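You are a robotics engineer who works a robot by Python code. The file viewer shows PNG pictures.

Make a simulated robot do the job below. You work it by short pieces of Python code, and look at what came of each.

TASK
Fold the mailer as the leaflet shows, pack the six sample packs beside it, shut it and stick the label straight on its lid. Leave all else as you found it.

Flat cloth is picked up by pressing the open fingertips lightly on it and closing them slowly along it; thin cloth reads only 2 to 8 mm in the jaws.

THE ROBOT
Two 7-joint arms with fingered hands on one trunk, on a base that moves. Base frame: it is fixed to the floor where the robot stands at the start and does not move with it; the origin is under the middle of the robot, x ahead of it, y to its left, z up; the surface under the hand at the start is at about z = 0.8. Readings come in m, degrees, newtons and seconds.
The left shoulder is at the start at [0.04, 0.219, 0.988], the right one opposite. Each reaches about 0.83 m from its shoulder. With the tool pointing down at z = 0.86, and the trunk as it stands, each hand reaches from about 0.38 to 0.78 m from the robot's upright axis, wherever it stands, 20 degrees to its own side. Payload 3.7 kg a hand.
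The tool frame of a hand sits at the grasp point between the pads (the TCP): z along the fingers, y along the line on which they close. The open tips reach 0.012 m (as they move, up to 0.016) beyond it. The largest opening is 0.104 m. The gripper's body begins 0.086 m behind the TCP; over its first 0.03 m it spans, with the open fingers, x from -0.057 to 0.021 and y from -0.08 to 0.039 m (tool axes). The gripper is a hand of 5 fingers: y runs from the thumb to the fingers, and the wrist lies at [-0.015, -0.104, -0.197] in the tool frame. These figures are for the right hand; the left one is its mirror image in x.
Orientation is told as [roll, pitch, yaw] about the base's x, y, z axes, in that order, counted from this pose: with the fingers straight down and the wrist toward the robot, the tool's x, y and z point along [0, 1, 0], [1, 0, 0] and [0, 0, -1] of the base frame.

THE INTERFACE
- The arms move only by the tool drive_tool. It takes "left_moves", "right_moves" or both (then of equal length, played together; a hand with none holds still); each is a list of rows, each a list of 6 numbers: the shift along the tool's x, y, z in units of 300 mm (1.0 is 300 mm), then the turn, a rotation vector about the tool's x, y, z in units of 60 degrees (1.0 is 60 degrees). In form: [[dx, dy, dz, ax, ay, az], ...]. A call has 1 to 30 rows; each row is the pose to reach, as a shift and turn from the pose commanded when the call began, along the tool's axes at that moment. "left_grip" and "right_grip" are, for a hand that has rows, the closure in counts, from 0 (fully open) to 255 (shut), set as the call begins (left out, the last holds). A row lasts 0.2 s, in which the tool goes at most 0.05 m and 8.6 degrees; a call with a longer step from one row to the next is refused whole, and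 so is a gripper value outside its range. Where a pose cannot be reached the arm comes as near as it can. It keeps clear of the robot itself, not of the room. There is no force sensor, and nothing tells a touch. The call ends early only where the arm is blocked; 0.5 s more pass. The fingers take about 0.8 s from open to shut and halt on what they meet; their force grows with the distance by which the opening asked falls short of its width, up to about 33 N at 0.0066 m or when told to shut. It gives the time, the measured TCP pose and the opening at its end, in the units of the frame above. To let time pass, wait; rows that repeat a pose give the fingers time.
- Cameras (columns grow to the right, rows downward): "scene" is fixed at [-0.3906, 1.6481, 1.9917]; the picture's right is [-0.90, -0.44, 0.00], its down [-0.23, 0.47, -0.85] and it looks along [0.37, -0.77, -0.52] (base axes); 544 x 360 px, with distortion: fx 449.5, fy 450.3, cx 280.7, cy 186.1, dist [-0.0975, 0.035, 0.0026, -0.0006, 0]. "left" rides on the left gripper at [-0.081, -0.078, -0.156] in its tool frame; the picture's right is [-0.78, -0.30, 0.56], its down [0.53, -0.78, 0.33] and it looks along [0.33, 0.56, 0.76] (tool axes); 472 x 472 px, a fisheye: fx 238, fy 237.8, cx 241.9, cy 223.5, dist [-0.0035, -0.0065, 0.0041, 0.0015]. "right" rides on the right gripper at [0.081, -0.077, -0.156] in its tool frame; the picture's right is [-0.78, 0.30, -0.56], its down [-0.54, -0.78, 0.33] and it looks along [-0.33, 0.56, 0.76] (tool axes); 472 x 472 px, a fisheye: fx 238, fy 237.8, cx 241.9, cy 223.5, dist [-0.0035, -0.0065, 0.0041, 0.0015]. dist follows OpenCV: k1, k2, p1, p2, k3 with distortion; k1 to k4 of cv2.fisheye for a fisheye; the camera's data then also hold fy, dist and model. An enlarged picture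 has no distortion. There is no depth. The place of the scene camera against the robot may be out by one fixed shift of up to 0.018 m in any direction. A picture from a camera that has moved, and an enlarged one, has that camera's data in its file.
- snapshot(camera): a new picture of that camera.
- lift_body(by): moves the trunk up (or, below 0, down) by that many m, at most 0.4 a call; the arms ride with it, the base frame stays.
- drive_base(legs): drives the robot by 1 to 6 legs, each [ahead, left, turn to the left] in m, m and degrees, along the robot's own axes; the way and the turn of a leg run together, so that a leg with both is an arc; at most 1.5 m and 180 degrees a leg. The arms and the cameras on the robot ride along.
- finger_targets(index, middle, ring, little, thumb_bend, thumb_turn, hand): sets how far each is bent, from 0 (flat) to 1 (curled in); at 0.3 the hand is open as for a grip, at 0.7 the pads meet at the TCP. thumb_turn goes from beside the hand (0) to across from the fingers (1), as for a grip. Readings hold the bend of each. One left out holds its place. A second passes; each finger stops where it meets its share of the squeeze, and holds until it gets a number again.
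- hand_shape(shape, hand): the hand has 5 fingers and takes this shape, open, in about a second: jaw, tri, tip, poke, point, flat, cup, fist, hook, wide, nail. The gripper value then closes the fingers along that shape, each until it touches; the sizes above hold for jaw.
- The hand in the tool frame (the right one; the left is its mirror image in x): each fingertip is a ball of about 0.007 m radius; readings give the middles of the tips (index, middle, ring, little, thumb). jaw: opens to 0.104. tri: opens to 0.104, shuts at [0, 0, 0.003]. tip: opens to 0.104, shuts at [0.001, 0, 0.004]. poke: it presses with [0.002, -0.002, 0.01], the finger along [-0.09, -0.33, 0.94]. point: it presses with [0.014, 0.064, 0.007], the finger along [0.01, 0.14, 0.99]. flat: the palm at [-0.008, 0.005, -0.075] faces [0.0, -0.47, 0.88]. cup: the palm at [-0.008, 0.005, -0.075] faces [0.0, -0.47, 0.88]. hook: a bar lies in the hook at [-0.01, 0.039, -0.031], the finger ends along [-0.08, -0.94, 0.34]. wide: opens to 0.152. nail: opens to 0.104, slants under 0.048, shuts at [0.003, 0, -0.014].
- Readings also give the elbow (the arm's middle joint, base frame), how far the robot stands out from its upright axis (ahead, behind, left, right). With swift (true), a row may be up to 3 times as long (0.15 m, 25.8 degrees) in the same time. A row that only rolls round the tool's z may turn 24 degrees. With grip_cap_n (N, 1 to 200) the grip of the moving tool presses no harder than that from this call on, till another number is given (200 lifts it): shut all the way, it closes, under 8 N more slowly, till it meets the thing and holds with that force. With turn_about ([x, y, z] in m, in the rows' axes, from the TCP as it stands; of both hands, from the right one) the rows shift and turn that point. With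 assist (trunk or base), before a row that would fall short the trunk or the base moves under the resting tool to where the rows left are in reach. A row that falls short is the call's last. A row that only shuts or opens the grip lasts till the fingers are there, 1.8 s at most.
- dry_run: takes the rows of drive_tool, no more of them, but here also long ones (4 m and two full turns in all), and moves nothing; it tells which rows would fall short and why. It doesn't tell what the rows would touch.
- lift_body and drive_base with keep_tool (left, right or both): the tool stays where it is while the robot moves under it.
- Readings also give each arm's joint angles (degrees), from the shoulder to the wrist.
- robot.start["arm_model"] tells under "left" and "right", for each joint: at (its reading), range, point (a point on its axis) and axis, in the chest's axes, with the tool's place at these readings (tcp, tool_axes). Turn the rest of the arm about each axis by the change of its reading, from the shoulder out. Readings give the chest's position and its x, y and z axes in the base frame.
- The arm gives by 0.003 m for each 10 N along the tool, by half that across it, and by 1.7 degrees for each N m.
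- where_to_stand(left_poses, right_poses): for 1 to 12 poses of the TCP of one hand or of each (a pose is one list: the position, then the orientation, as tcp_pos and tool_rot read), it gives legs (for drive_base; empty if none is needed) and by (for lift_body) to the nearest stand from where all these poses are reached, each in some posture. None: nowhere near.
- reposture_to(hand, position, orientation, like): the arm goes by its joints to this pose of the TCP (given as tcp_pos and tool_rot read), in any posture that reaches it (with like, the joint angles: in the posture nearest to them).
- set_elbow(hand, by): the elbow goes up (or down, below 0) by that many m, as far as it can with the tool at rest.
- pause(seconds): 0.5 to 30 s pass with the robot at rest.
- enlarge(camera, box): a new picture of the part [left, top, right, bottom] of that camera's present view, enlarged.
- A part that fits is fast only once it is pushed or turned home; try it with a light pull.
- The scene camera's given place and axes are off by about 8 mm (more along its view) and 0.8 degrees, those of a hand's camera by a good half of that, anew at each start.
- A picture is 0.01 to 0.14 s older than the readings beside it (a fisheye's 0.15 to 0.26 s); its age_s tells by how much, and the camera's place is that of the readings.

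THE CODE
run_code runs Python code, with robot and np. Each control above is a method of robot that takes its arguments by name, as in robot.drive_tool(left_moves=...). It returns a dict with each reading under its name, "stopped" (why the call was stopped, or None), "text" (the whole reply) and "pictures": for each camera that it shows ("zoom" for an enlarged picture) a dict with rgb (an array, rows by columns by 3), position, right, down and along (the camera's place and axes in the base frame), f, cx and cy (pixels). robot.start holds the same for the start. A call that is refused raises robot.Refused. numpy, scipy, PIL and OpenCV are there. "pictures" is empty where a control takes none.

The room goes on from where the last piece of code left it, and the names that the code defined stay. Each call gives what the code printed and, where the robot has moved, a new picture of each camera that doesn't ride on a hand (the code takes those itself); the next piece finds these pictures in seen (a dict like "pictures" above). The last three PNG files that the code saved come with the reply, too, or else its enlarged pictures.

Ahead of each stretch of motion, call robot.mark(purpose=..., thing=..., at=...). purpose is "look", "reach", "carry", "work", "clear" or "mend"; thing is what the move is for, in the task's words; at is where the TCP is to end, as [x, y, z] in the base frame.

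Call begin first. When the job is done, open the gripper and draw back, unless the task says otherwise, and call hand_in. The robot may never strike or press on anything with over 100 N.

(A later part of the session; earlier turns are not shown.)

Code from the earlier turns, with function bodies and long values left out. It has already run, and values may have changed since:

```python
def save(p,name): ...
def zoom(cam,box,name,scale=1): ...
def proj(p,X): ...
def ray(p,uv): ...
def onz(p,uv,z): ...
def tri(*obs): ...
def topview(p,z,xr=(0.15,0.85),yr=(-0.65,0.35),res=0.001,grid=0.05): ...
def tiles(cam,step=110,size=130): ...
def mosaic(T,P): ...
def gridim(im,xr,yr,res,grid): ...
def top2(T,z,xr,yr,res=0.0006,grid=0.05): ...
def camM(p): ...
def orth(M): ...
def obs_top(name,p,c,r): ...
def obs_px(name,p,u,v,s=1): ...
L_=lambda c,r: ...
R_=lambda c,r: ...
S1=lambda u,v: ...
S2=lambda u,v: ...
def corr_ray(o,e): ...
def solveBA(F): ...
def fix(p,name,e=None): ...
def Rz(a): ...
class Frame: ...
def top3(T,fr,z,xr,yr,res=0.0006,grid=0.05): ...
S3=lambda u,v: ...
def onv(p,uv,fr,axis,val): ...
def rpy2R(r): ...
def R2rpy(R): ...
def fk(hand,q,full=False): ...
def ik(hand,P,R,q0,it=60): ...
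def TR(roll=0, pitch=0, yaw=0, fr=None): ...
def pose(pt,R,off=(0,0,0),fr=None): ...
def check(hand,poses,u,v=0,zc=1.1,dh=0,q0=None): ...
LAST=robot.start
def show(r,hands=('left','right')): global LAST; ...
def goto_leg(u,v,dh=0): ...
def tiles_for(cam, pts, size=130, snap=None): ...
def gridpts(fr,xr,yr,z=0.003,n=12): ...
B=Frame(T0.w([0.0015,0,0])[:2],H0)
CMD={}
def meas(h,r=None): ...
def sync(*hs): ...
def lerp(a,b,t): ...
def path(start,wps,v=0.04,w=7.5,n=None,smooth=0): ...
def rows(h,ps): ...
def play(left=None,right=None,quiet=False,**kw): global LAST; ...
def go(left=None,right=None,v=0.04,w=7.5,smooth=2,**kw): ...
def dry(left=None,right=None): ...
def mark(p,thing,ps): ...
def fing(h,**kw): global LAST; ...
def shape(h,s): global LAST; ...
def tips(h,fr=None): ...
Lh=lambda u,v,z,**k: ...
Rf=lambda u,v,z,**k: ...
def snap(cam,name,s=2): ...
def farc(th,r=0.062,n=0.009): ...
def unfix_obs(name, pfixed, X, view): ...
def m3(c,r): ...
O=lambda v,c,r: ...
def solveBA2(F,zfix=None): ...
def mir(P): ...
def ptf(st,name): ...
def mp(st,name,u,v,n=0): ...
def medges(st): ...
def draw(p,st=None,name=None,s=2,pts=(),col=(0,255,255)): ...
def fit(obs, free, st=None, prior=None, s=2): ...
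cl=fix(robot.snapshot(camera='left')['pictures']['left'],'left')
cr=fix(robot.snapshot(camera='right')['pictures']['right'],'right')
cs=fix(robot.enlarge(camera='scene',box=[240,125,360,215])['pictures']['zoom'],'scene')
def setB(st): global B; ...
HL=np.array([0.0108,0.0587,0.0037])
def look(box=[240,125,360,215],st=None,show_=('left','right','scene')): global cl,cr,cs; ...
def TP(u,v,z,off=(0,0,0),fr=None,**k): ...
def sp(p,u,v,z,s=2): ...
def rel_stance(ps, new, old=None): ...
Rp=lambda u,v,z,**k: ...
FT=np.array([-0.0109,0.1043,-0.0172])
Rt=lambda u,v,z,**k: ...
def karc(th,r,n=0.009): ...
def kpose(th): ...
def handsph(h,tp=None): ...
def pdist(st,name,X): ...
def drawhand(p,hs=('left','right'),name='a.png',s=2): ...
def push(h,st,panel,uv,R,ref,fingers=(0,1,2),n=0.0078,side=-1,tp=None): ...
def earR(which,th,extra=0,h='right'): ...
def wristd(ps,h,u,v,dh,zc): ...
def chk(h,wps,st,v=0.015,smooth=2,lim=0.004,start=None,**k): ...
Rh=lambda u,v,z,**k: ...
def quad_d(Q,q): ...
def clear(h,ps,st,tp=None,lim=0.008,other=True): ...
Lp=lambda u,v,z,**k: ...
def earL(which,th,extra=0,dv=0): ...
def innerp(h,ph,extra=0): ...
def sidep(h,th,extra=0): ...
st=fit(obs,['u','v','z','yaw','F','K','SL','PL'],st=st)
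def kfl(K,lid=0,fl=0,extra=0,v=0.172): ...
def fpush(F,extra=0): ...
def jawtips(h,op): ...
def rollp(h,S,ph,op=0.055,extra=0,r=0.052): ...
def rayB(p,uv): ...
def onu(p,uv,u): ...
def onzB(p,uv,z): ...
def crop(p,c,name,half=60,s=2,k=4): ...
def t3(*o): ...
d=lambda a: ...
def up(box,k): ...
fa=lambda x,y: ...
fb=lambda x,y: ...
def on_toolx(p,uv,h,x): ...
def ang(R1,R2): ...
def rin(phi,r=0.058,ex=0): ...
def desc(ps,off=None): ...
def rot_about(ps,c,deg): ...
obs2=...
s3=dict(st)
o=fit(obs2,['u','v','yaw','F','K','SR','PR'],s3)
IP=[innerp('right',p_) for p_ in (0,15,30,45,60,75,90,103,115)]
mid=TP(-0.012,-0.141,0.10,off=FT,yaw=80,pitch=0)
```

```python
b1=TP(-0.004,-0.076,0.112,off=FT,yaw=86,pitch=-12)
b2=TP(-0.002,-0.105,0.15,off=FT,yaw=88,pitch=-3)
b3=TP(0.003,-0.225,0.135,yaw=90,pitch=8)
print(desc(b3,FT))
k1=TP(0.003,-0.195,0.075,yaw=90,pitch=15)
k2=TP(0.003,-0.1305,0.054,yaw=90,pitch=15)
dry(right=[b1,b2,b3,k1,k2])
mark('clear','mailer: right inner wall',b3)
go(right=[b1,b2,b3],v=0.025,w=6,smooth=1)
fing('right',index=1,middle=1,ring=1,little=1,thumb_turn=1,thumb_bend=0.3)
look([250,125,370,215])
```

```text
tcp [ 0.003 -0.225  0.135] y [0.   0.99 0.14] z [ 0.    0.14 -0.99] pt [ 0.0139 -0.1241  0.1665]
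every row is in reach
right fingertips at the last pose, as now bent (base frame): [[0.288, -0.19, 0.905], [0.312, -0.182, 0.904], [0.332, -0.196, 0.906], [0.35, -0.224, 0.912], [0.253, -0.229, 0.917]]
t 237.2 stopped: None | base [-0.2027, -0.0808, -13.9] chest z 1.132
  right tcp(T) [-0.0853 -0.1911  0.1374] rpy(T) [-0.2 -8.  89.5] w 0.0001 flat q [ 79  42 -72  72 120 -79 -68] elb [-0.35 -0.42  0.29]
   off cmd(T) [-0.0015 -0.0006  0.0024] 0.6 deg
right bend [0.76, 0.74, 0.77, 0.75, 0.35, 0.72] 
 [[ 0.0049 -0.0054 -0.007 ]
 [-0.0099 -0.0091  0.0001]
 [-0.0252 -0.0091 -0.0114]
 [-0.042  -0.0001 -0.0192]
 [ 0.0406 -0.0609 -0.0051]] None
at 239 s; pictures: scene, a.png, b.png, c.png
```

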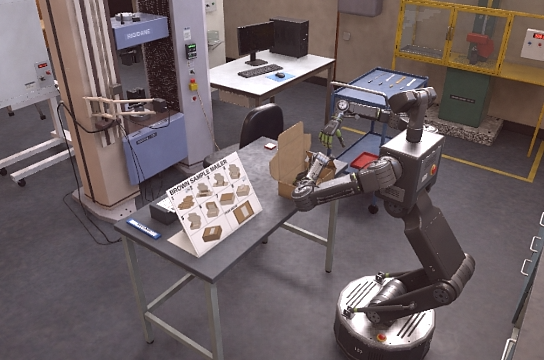

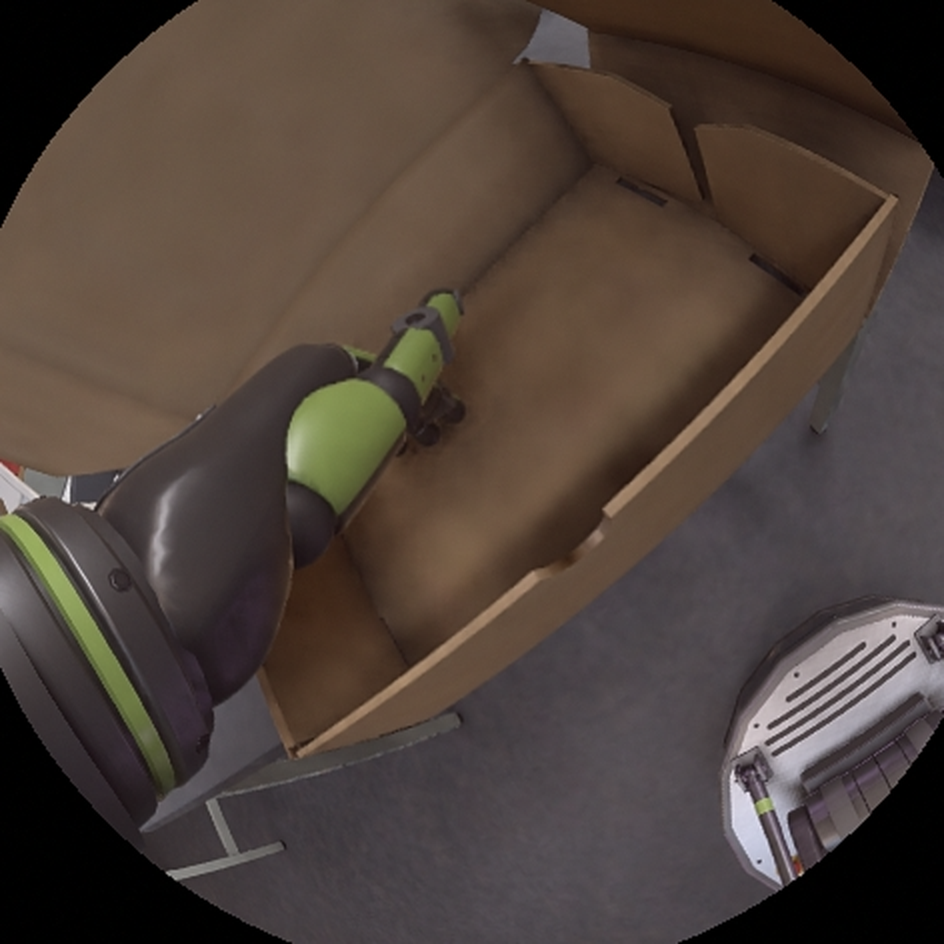

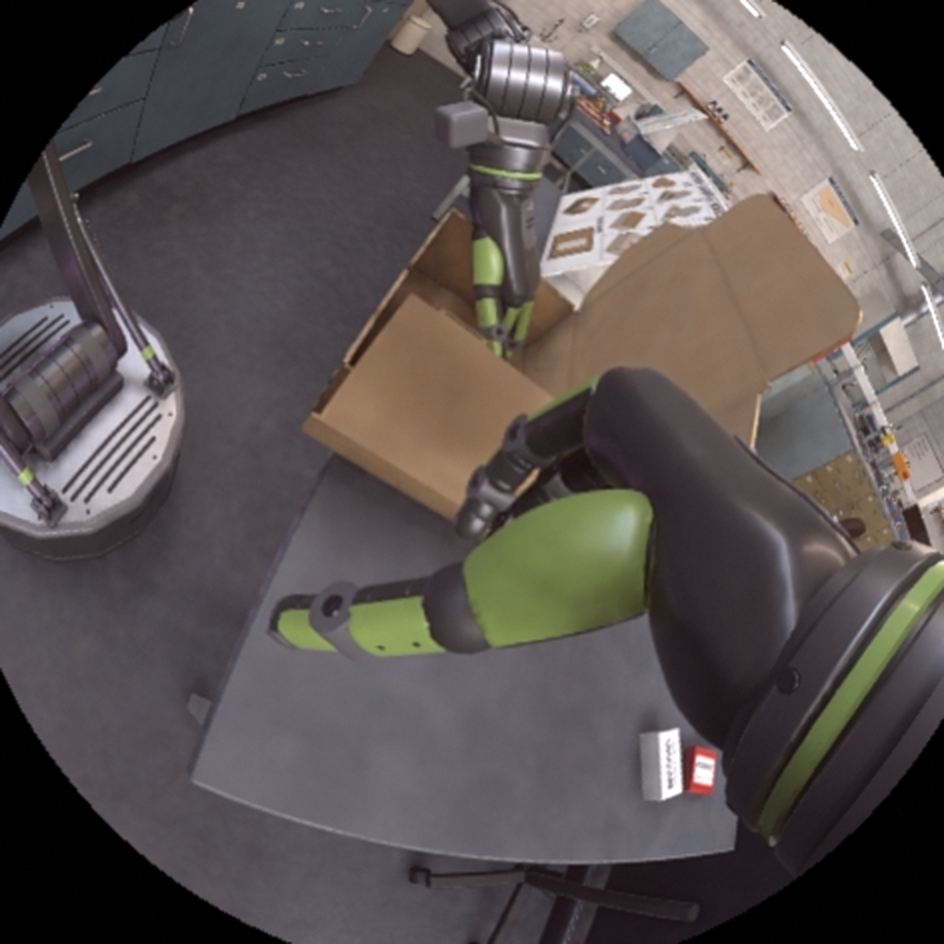

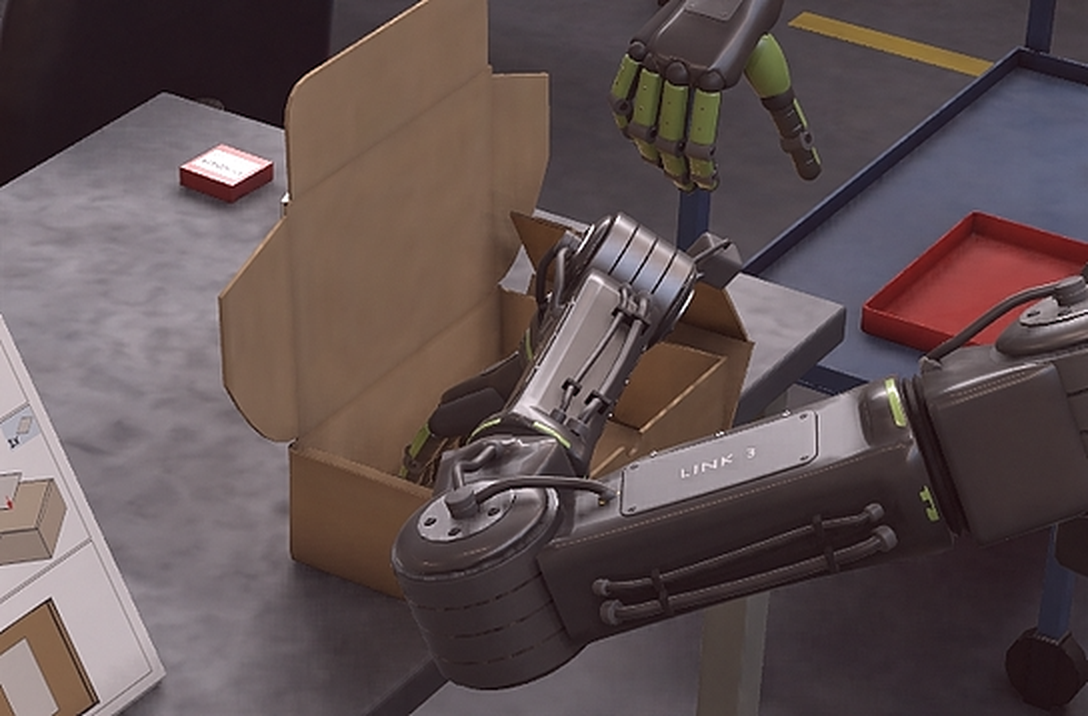

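```python
obs2=[(cr,(303,429),'SR',-0.0825,-0.207),(cr,(410,294),'IR',-0.0755,-0.289),(cl,(933,171),'SR',-0.0825,-0.207),(cl,(588,36),'SR',0.0825,-0.207),(cs,(511,212),'IR',0.0755,-0.289),(cs,(752,342),'SR',-0.0825,-0.207)]
s3=dict(st); s3.update(z=0.002,SR=68,PR=30,IR=30)
o=fit(obs2,['SR','IR'],s3)
for nm,u_,v_ in [('SR',0,-0.207),('PR',0,-0.2135),('IR',0,-0.289)]: print(nm,B.l(mp(o,nm,u_,v_)))
k1=TP(0.003,-0.197,0.062,yaw=90,pitch=15)
mark('reach','mailer: right side wall',k1)
go(right=[TP(0.003,-0.215,0.10,yaw=90,pitch=12),k1],v=0.02)
print(LAST['right_bend'])
fing('right',thumb_bend=0.69)
print(tips('right',B))
```

```text
{'SR': '64.8+-0.4', 'IR': '33.7+-0.9'}
res mm [11.8  2.2  5.7  5.6  6.2  7.1]
SR [-0.     -0.1622  0.0736]
PR [-0.     -0.1617  0.0801]
IR [-0.     -0.1146  0.1391]
t 240.6 stopped: None | base [-0.2027, -0.0808, -13.9] chest z 1.1303
  right tcp(T) [-0.083  -0.1622  0.063 ] rpy(T) [ -0.1 -14.8  89.8] w 0.0394 fingers q [ 69  39 -72  68 123 -72 -77] elb [-0.35 -0.4   0.24]
   off cmd(T) [0.0008 0.0003 0.001 ] 0.3 deg
[0.88, 0.85, 0.91, 0.94, 0.3, 0.98]
right bend [0.96, 0.92, 1.0, 1.0, 0.39, 1.0] 
 [[ 0.0054 -0.0095 -0.0519]
 [-0.01   -0.0139 -0.0433]
 [-0.0237 -0.0099 -0.0633]
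 [-0.0416 -0.0118 -0.0669]
 [ 0.0013 -0.0118  0.004 ]] None
[[-0.0018 -0.2195  0.1111]
 [ 0.0136 -0.2216  0.1017]
 [ 0.0273 -0.2229  0.1221]
 [ 0.0452 -0.2257  0.1251]
 [ 0.0024 -0.2074  0.0565]]
at 242 s; pictures: scene
```

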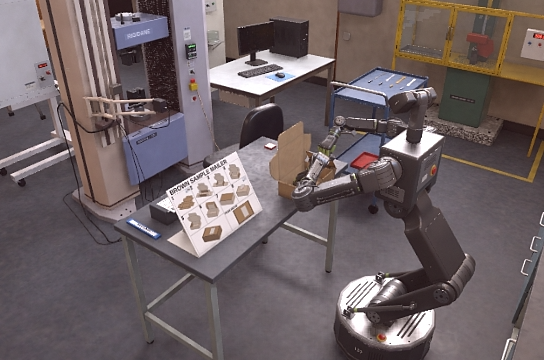

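```python
k2=TP(0.003,-0.160,0.057,yaw=90,pitch=15)
k3=TP(0.003,-0.143,0.059,yaw=90,pitch=15)
k4=TP(0.003,-0.1315,0.058,yaw=90,pitch=15)
mark('work','mailer: right side wall',k4)
go(right=[k2,k3,k4],v=0.01,smooth=1)
print(LAST['right_bend']); print(tips('right',B))
look([250,125,370,215])
```

```text
t 243.8 stopped: None | base [-0.2028, -0.0808, -13.9] chest z 1.1301
  right tcp(T) [-0.084  -0.0977  0.0605] rpy(T) [ -0.2 -14.7  89.8] w 0.0457 fingers q [ 70  34 -75  72 121 -65 -71] elb [-0.33 -0.38  0.24]
   off cmd(T) [-0.0002 -0.0007  0.0025] 0.4 deg
[1.0, 0.99, 1.0, 1.0, 0.73, 0.99]
[[-0.0025 -0.1517  0.1151]
 [ 0.0142 -0.1536  0.1127]
 [ 0.0265 -0.1573  0.1196]
 [ 0.0415 -0.159   0.1223]
 [ 0.0023 -0.1407  0.0544]]
at 244 s; pictures: scene, a.png, b.png, c.png
```

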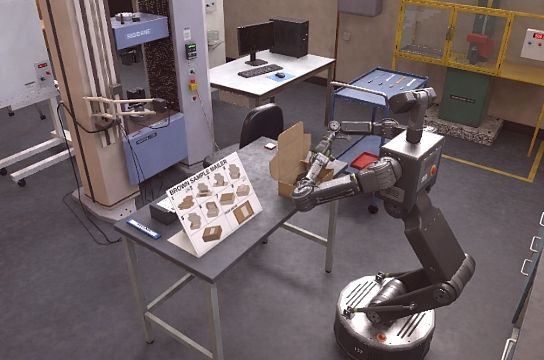

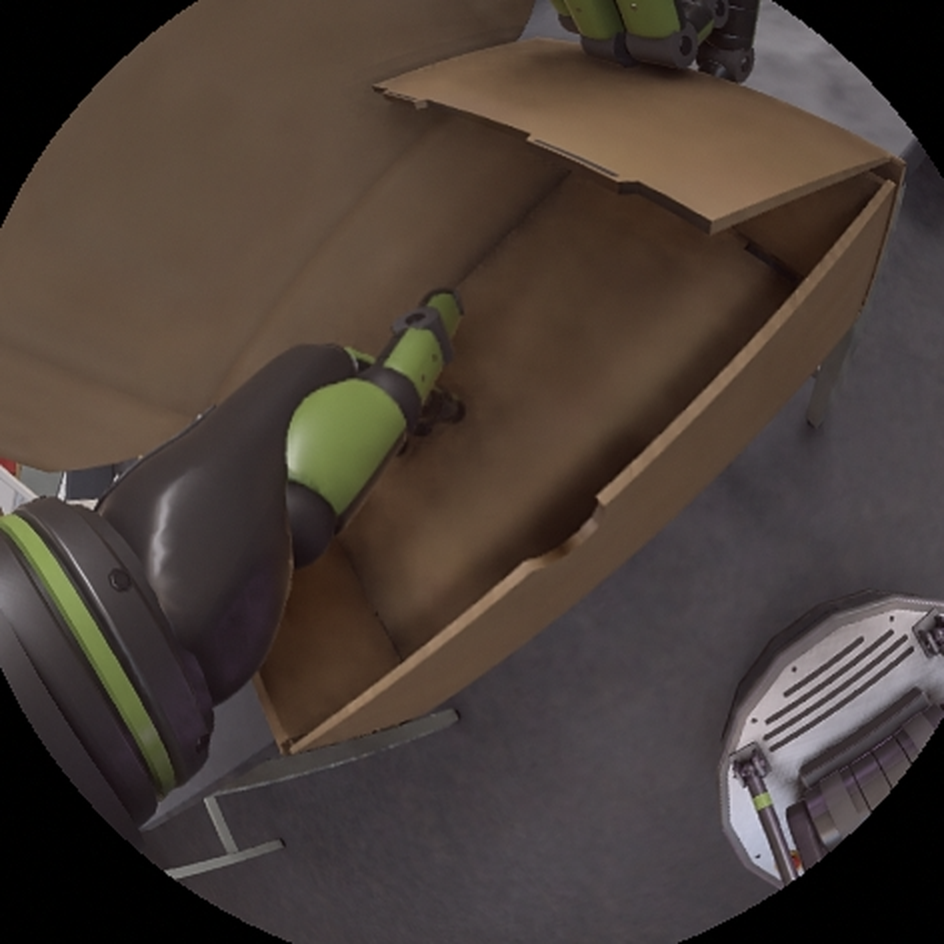

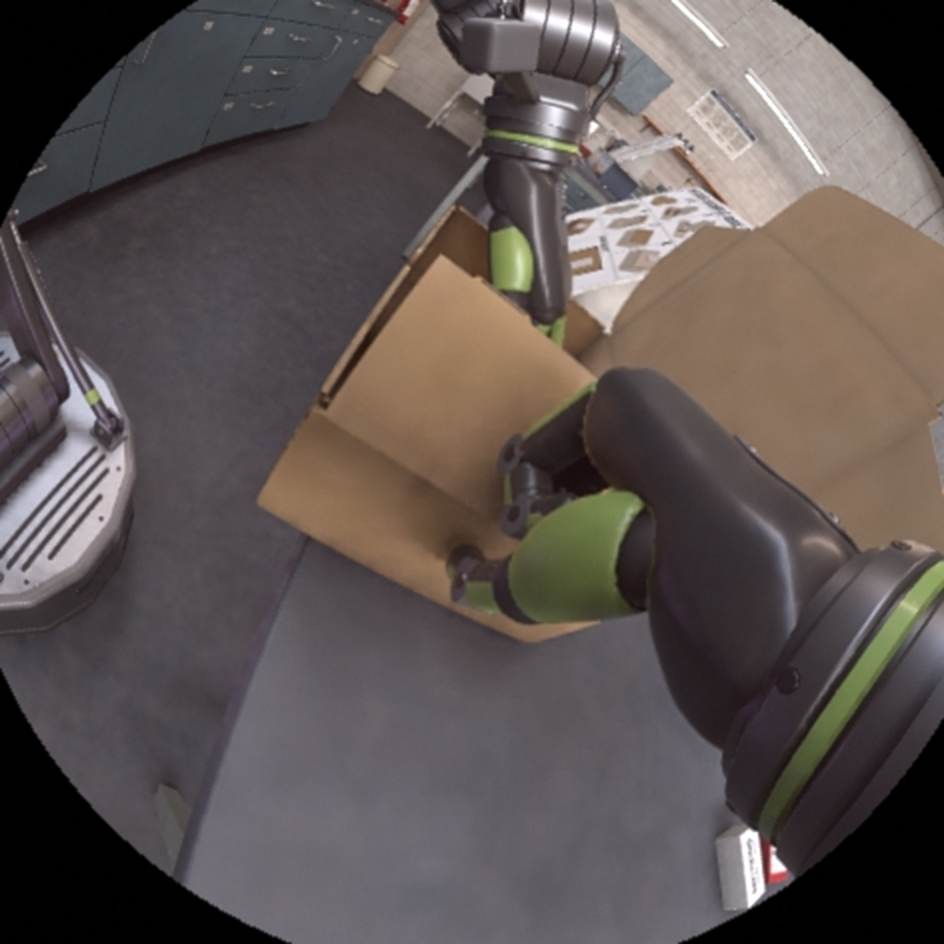

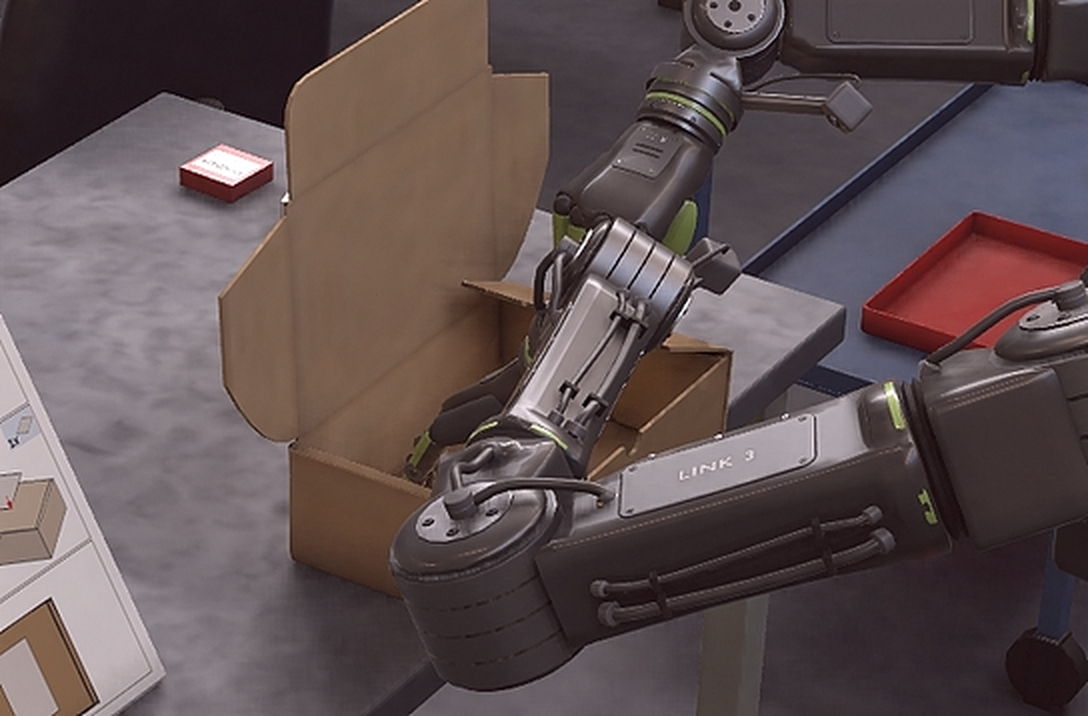

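```python
k5=TP(0.003,-0.1280,0.0525,yaw=90,pitch=15)
def lin(phi,r=0.058,ex=0):
    f=np.radians(phi); hv=-0.1225-0.003*min(phi,90)/90; hz=0.081+0.004*min(phi,90)/90
    return TP(0.002,hv+r*np.sin(f)+0.0085*np.cos(f)-ex,hz-r*np.cos(f)+0.0085*np.sin(f),off=HL,yaw=-90,pitch=np.interp(phi,[0,100],[10,6]))
m0=Lh(0.022,0.04,0.05,yaw=-18,pitch=-6)
m1=Lh(0.012,0.02,0.115,yaw=-50,pitch=0)
m2=Lh(0.003,-0.04,0.13,yaw=-80,pitch=5)
m3=Lh(0.002,-0.072,0.115,yaw=-90,pitch=6)
ARC=[lin(p_) for p_ in (100,88,75,62,50,38,27,17,9,4)]
dry(left=[m0,m1,m2,m3]+ARC)
s4=dict(st); s4.update(SR=90,PR=38,IR=38)
print(chk('left',[m0,m1,m2,m3],s4))
for p_ in (75,38,4):
    s4.update(PR=(180-p_)/2,IR=(180-p_)/2); print(p_,clear('left',lin(p_),s4))
```

```text
every row is in reach
left fingertips at the last pose, as now bent (base frame): [[0.269, -0.251, 0.827], [0.284, -0.256, 0.83], [0.302, -0.258, 0.83], [0.322, -0.255, 0.849], [0.237, -0.237, 0.876]]
None
75 ['IR~f0 3']
38 ['IR~f1 2']
4 ['eFR~f1 7', 'eKR~f1 6', 'SR~f1 7', 'IR~f1 -2', 'HAND f1~f1 9']
at 244 s; pictures: scene
```

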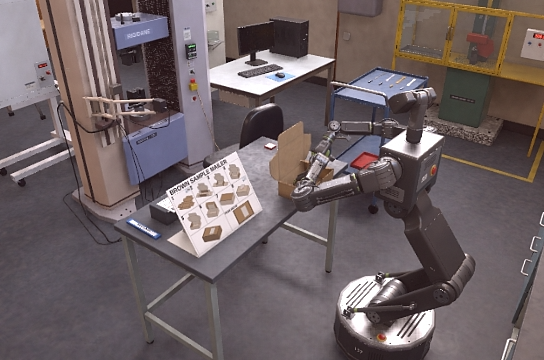

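```python
mark('work','mailer: hold right wall',k5)
go(right=[k5],v=0.004)
mark('reach','mailer: right inner wall',m3)
go(left=[m0,m1,m2,m3],v=0.035,w=7.8,smooth=1)
print(tips('right',B)); print(tips('left',B))
look([250,125,370,215])
```

```text
t 244.7 stopped: None | base [-0.2028, -0.0808, -14.0] chest z 1.1302
  right tcp(T) [-0.0832 -0.095   0.0551] rpy(T) [ -0.3 -14.8  89.7] w 0.0431 fingers q [ 69  33 -74  71 121 -64 -71] elb [-0.33 -0.38  0.23]
   off cmd(T) [ 0.0006 -0.0015  0.0026] 0.5 deg
t 247.6 stopped: None | base [-0.2027, -0.0808, -13.9] chest z 1.1264
  left tcp(T) [-0.0972  0.023   0.1126] rpy(T) [ -0.2  -6.  -90. ] w 0.0457 fingers q [ 70  33 -65  89  98 -68 -37] elb [-0.26  0.37  0.24]
   off cmd(T) [-0.0016  0.0017  0.0001] 0.2 deg
[[-0.0022 -0.1477  0.1103]
 [ 0.0122 -0.1501  0.1113]
 [ 0.0268 -0.1533  0.1148]
 [ 0.0405 -0.1555  0.119 ]
 [ 0.0001 -0.1337  0.0539]]
[[-0.017  -0.0692  0.1159]
 [ 0.0009 -0.0706  0.1148]
 [ 0.018  -0.0704  0.1181]
 [ 0.0362 -0.0657  0.1366]
 [-0.0506 -0.0632  0.1655]]
at 248 s; pictures: scene, a.png, b.png, c.png
```

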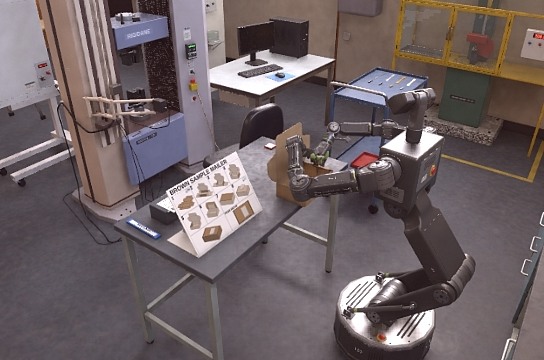

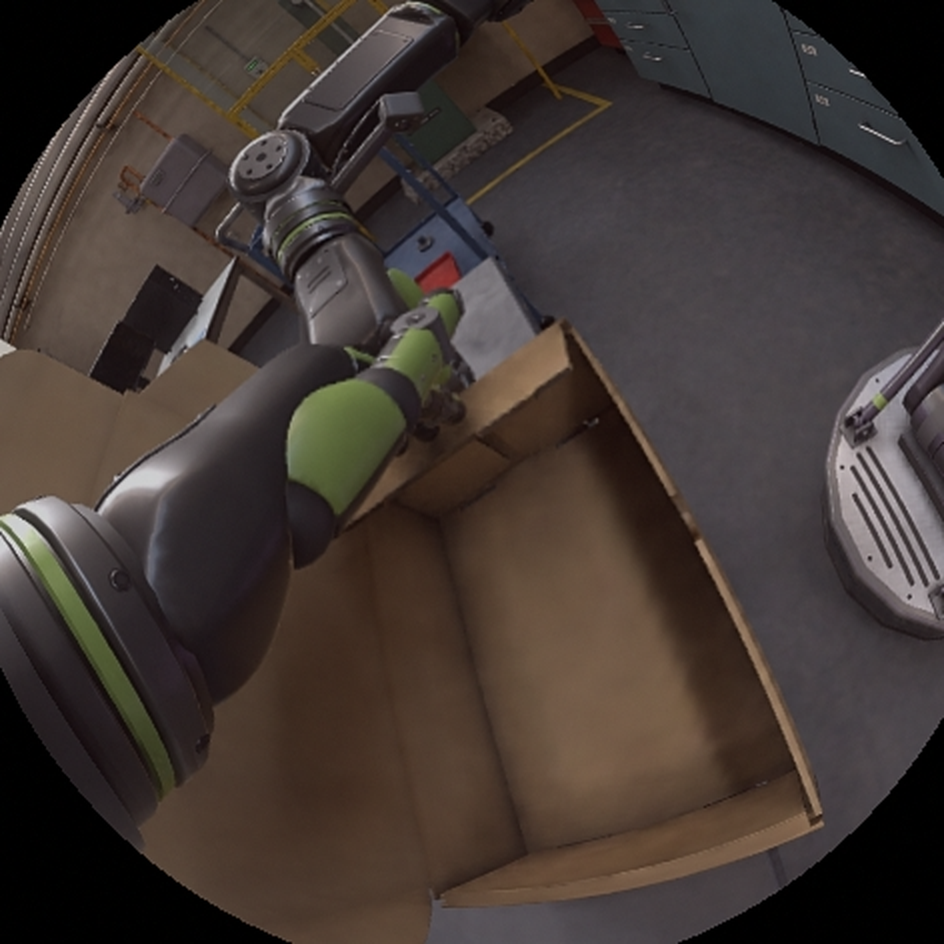

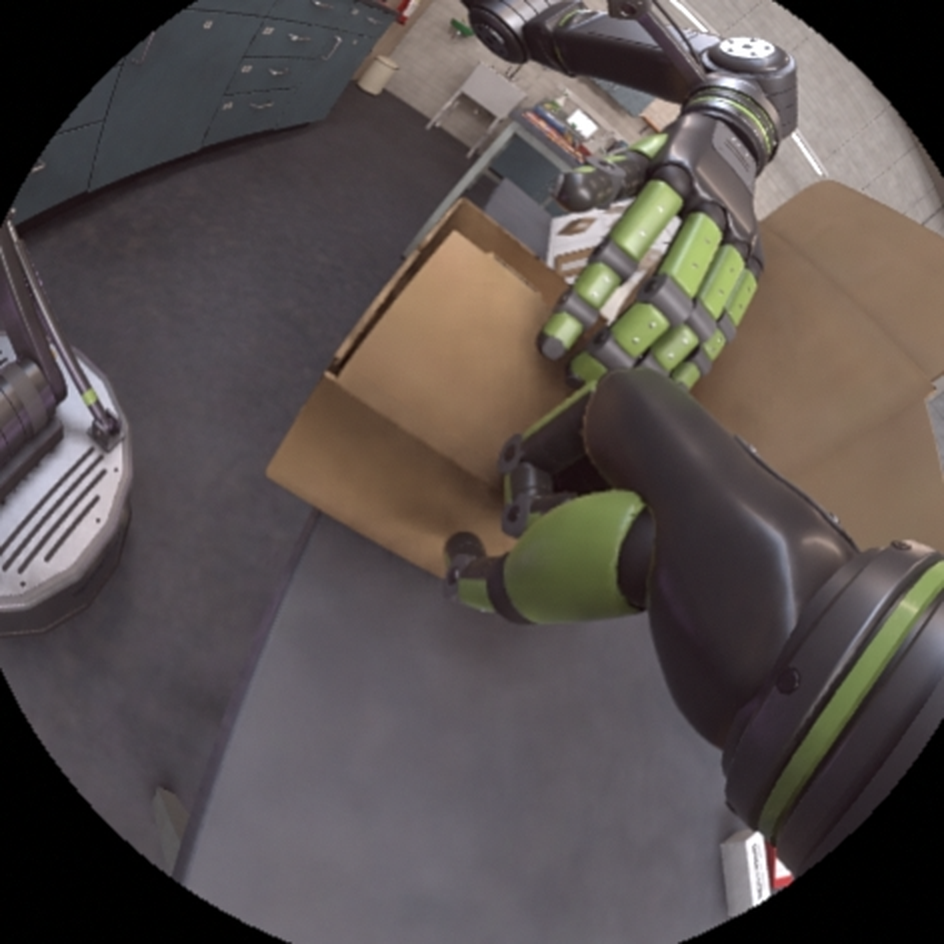

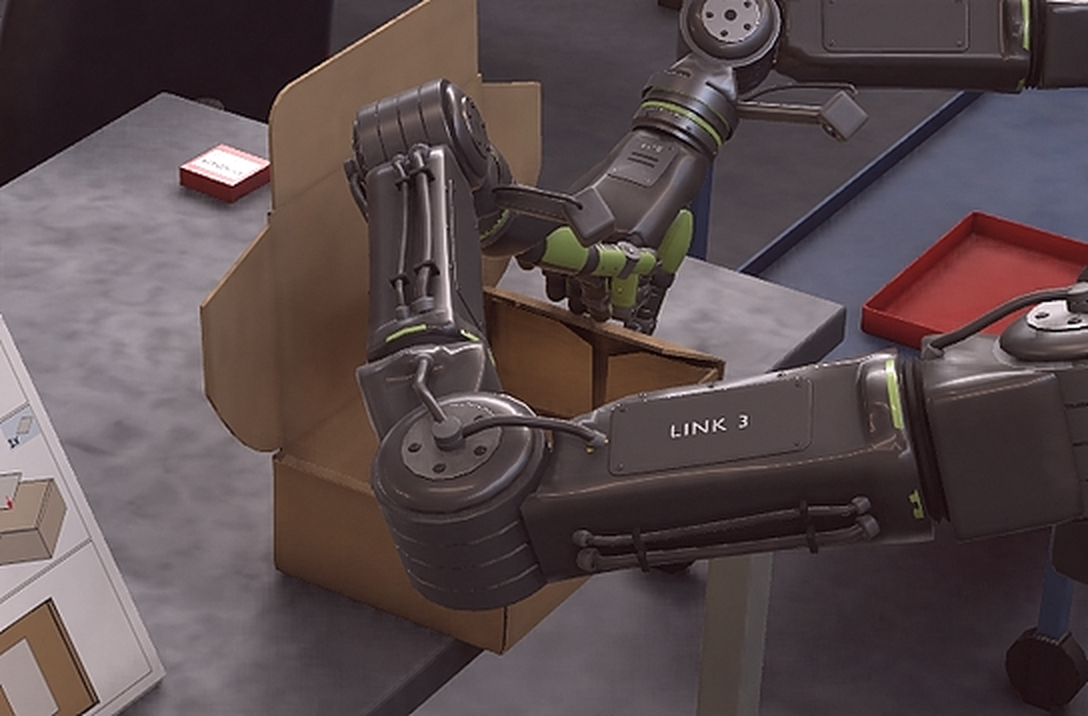

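```python
obs2=[(cl,(817,820),'F',-0.159,0.1255),(cl,(560,320),'SR',-0.0825,-0.207),(cl,(441,520),'base',0.082,-0.1255),(cl,(437,897),'K',0.1595,0.1255),(cl,(570,369),'IR',-0.0755,-0.289),(cl,(597,422),'base',-0.06,-0.122),
(cr,(267,474),'base',-0.082,-0.129),(cr,(327,374),'SR',-0.0825,-0.207),(cr,(453,231),'IR',-0.0755,-0.289),(cr,(461,200),'F',-0.159,0.1255),(cs,(275,568),'base',0.082,0.129),(cs,(501,654),'base',-0.082,0.129)]
s3=dict(st); s3.update(z=0.002,SR=88,PR=36,IR=38,v=0.048)
o=fit(obs2,['u','v','yaw','SR','IR'],s3)
st.update(u=o['u'],v=o['v'],yaw=o['yaw'],SR=o['SR'],PR=36,IR=o['IR']); setB(st)
for nm,u_,v_ in [('SR',0,-0.207),('PR',0,-0.2135),('IR',0,-0.289)]: print(nm,B.l(mp(st,nm,u_,v_)))
print(B.l(meas('right')[0]),B.l(CMD['right'][0])); print(tips('right',B)[4],LAST['right_fingertips'][4]); print(tips('left',B))
za=fix(zoom('right',[200,195,300,295],'a.png'),'right'); draw(cl,o,'b.png')
```

```text
{'u': '-0.0852+-0.0003', 'v': '0.0505+-0.0005', 'yaw': '0.1+-0.1', 'SR': '84.6+-0.7', 'IR': '32.6+-1.1'}
res mm [0.6 3.4 1.3 1.5 0.9 2.1 0.9 1.1 1.6 1.7 2.  1.8]
SR [-0.     -0.1364  0.0786]
PR [-0.     -0.1331  0.0842]
IR [-0.     -0.0657  0.1183]
[ 0.0013 -0.1441  0.0558] [ 0.0011 -0.1441  0.0525]
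[-0.0018 -0.1497  0.0539] [0.0031, -0.006, 0.0004]
[[-0.0188 -0.0852  0.1159]
 [-0.0009 -0.0866  0.1148]
 [ 0.0162 -0.0865  0.1181]
 [ 0.0345 -0.0818  0.1366]
 [-0.0523 -0.0791  0.1655]]
4.50 times; it has an f, cx and cy of its own (472, 472, 3)
at 248 s; pictures: a.png, b.png
```

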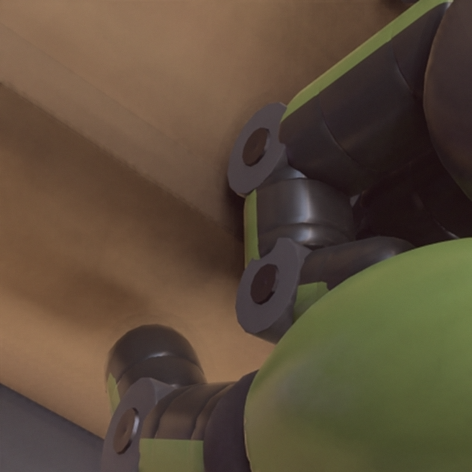

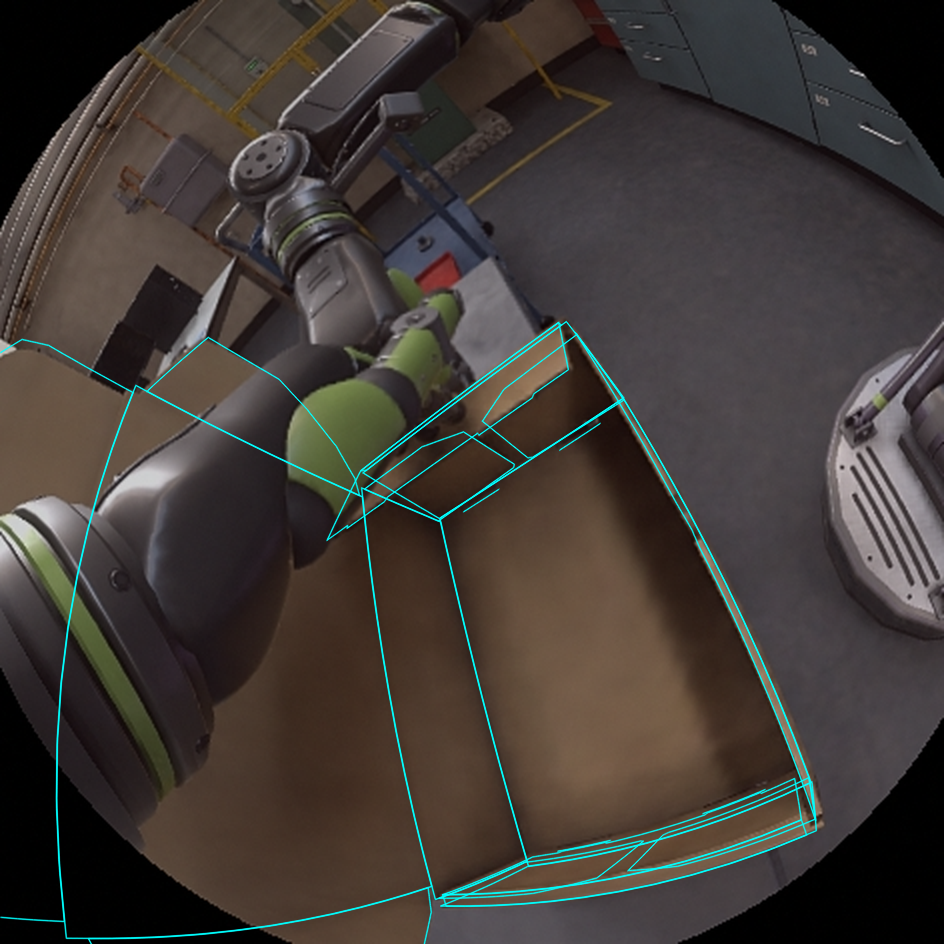

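```python
def kk(v_,z_): return TP(0.003,v_,z_,yaw=90,pitch=15)
Lw=[Lh(0.001,-0.079,0.106,yaw=-90,pitch=6)]+[lin(p_) for p_ in (97,90,82,73,63,53,43,34,26,19,13,8,4)]
Rw=[kk(-0.142,0.0565),kk(-0.138,0.058),kk(-0.135,0.058),kk(-0.132,0.0575),kk(-0.1305,0.056),kk(-0.130,0.054),kk(-0.130,0.052),kk(-0.130,0.0505),kk(-0.130,0.0495),kk(-0.130,0.049),kk(-0.130,0.0485),kk(-0.130,0.048),kk(-0.130,0.048),kk(-0.130,0.048)]
mark('work','mailer: right inner wall',Lw[-1])
play(left=Lw[:7],right=Rw[:7])
print(tips('right',B)[4]); print(tips('left',B))
look([250,125,370,215],show_=('left','right'))
pt=np.array(proj(cl,B.w(np.array([-0.075,-0.122,0.075])))).ravel()
za=fix(zoom('left',[int(pt[0])-22,int(pt[1])-22,int(pt[0])+22,int(pt[1])+22],'c.png'),'left')
```

```text
t 249.5 stopped: None | base [-0.2027, -0.0808, -13.9] chest z 1.1278
  left tcp(T) [-0.0969  0.0374  0.0496] rpy(T) [ -0.1  -8.  -90. ] w 0.0458 fingers q [ 63  35 -66  87  98 -62 -46] elb [-0.28  0.38  0.21]
  right tcp(T) [-0.0817 -0.0791  0.0536] rpy(T) [ -0.2 -14.6  89.8] w 0.0423 fingers q [ 70  32 -75  72 120 -64 -70] elb [-0.33 -0.37  0.23]
   off cmd(T) [-0.0029  0.001  -0.0013] 0.2 deg
   off cmd(T) [0.0002 0.0003 0.0016] 0.6 deg
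[ 0.0001 -0.1354  0.0517]
[[-0.0184 -0.0707  0.0549]
 [-0.0018 -0.0702  0.0555]
 [ 0.0166 -0.0719  0.0572]
 [ 0.0349 -0.0666  0.0756]
 [-0.052  -0.0629  0.1042]]
7.40 times; it has an f, cx and cy of its own (472, 472, 3)
at 251 s; pictures: scene, a.png, b.png, c.png
```

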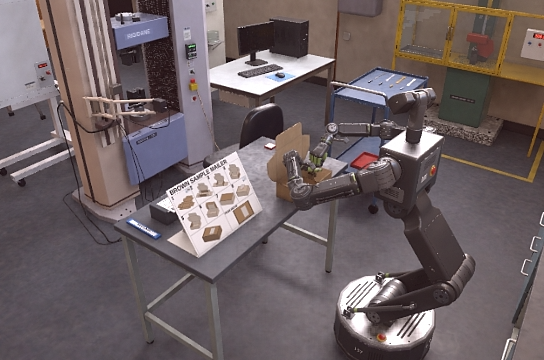

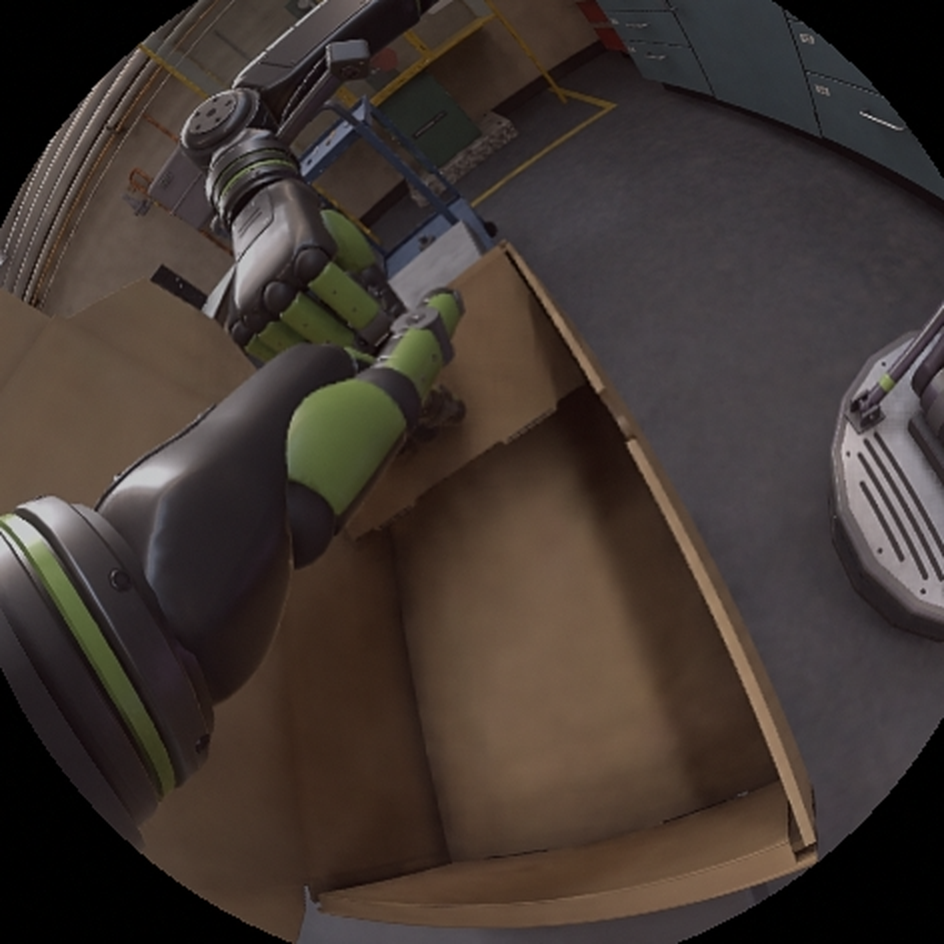

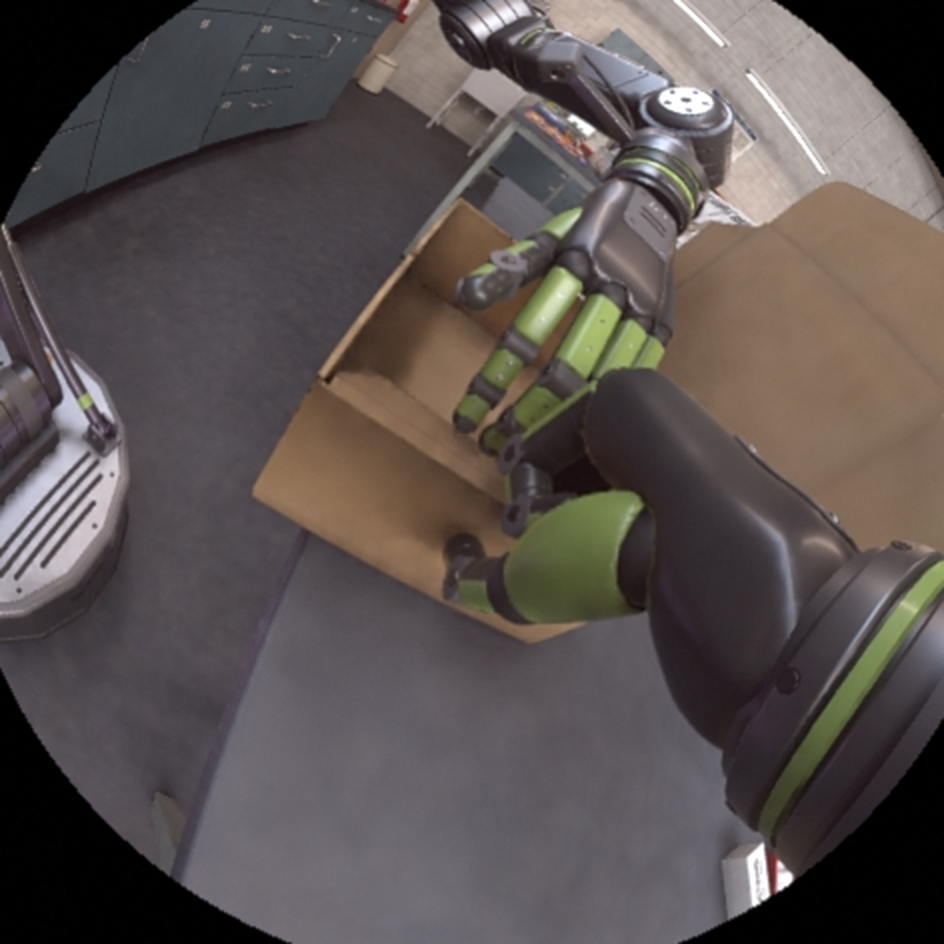

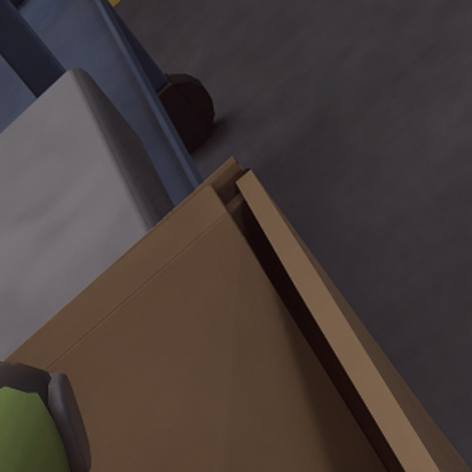

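```python
play(left=Lw[7:],right=Rw[7:])
print(tips('right',B)[4]); print(tips('left',B))
look([250,125,370,215],show_=('left',))
pt=np.array(proj(cl,B.w(np.array([-0.075,-0.122,0.075])))).ravel()
za=fix(zoom('left',[int(pt[0])-22,int(pt[1])-22,int(pt[0])+22,int(pt[1])+22],'c.png'),'left')
pt=np.array(proj(cl,B.w(np.array([-0.04,-0.12,0.003])))).ravel()
zb=fix(zoom('left',[int(pt[0])-28,int(pt[1])-28,int(pt[0])+28,int(pt[1])+28],'b.png'),'left')
```

```text
t 252.5 stopped: None | base [-0.2027, -0.0807, -13.9] chest z 1.1275
  left tcp(T) [-0.0939  0.004   0.0199] rpy(T) [  0.5 -10.4 -89.9] w 0.0473 fingers q [ 60  30 -66  83  96 -58 -48] elb [-0.28  0.36  0.19]
  right tcp(T) [-0.0813 -0.0799  0.0516] rpy(T) [ -0.2 -14.6  89.6] w 0.0429 fingers q [ 69  32 -74  71 120 -64 -70] elb [-0.32 -0.37  0.23]
   off cmd(T) [-0.      0.0051  0.0024] 0.7 deg
   off cmd(T) [ 0.0007 -0.0004  0.0036] 0.7 deg
[ 0.0038 -0.1387  0.0495]
[[-0.0147 -0.0995  0.0257]
 [ 0.0024 -0.0995  0.0241]
 [ 0.0185 -0.1017  0.0292]
 [ 0.0376 -0.0986  0.0486]
 [-0.0495 -0.0941  0.0762]]
7.40 times; it has an f, cx and cy of its own (472, 472, 3)
7.40 times; it has an f, cx and cy of its own (472, 472, 3)
at 253 s; pictures: scene, a.png, c.png, b.png
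```

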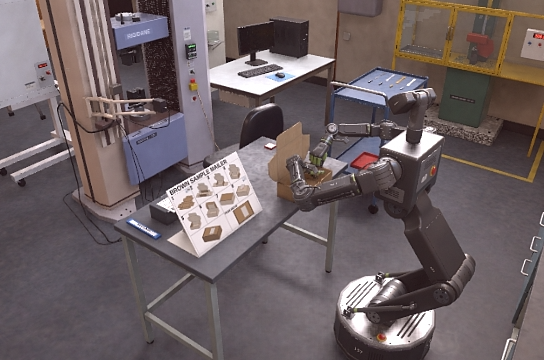

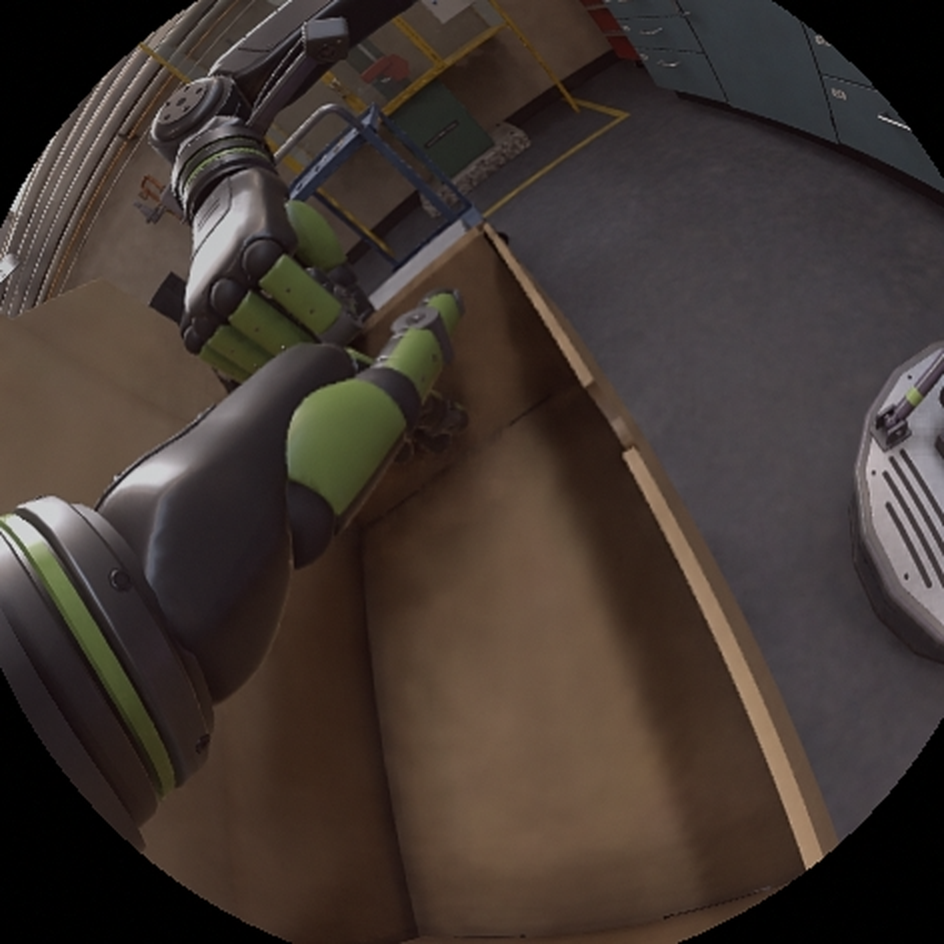

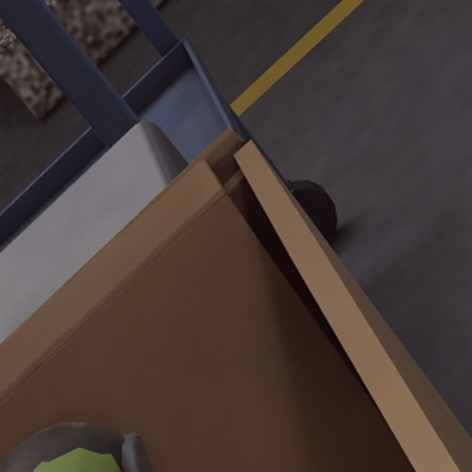

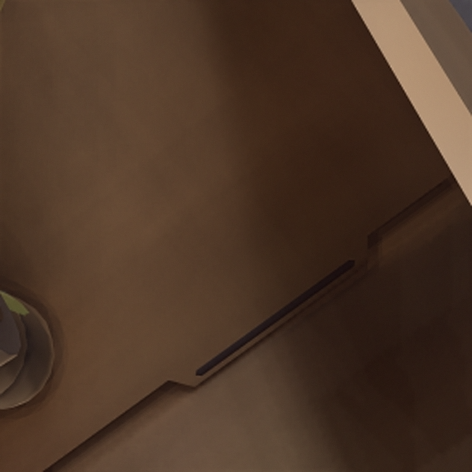

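```python
l9=Lh(0.001,-0.121,0.021,yaw=-90,pitch=10)
mark('work','mailer: seat right tabs',l9)
play(left=[CMD['left']]+path(CMD['left'],[l9],n=3)+[l9],right=[kk(-0.130,0.052),kk(-0.130,0.054),kk(-0.130,0.054),kk(-0.130,0.054),kk(-0.130,0.054)])
print(tips('right',B)[4]); print(tips('left',B))
look([250,125,370,215],show_=('left',))
def zat(cam,P_,half,name):
    p_={'left':cl,'right':cr,'scene':cs}[cam]
    q_=np.array(proj(p_,P_)).ravel()
    return fix(zoom(cam,[int(q_[0])-half,int(q_[1])-half,int(q_[0])+half,int(q_[1])+half],name),cam)
za=zat('left',B.w(np.array([-0.075,-0.122,0.075])),22,'c.png')
zb=zat('left',B.w(np.array([-0.04,-0.12,0.003])),28,'b.png')
```

```text
t 254.0 stopped: None | base [-0.2027, -0.0808, -13.9] chest z 1.1275
  left tcp(T) [-0.0935 -0.0048  0.0189] rpy(T) [  0.5 -10.8 -89.1] w 0.0473 fingers q [ 59  29 -66  82  95 -56 -47] elb [-0.28  0.36  0.19]
  right tcp(T) [-0.0808 -0.0841  0.0583] rpy(T) [ -0.2 -14.4  89.5] w 0.0461 fingers q [ 70  32 -74  71 119 -64 -69] elb [-0.33 -0.37  0.23]
   off cmd(T) [0.0014 0.0073 0.0044] 1.3 deg
   off cmd(T) [ 0.0012 -0.0047  0.0043] 0.9 deg
[ 0.0056 -0.1501  0.0526]
[[-0.0126 -0.1085  0.0247]
 [ 0.0054 -0.109   0.0259]
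 [ 0.0179 -0.1104  0.0304]
 [ 0.0388 -0.1065  0.0479]
 [-0.0485 -0.103   0.0755]]
7.40 times; it has an f, cx and cy of its own (472, 472, 3)
7.40 times; it has an f, cx and cy of its own (472, 472, 3)
at 254 s; pictures: scene, a.png, c.png, b.png
```

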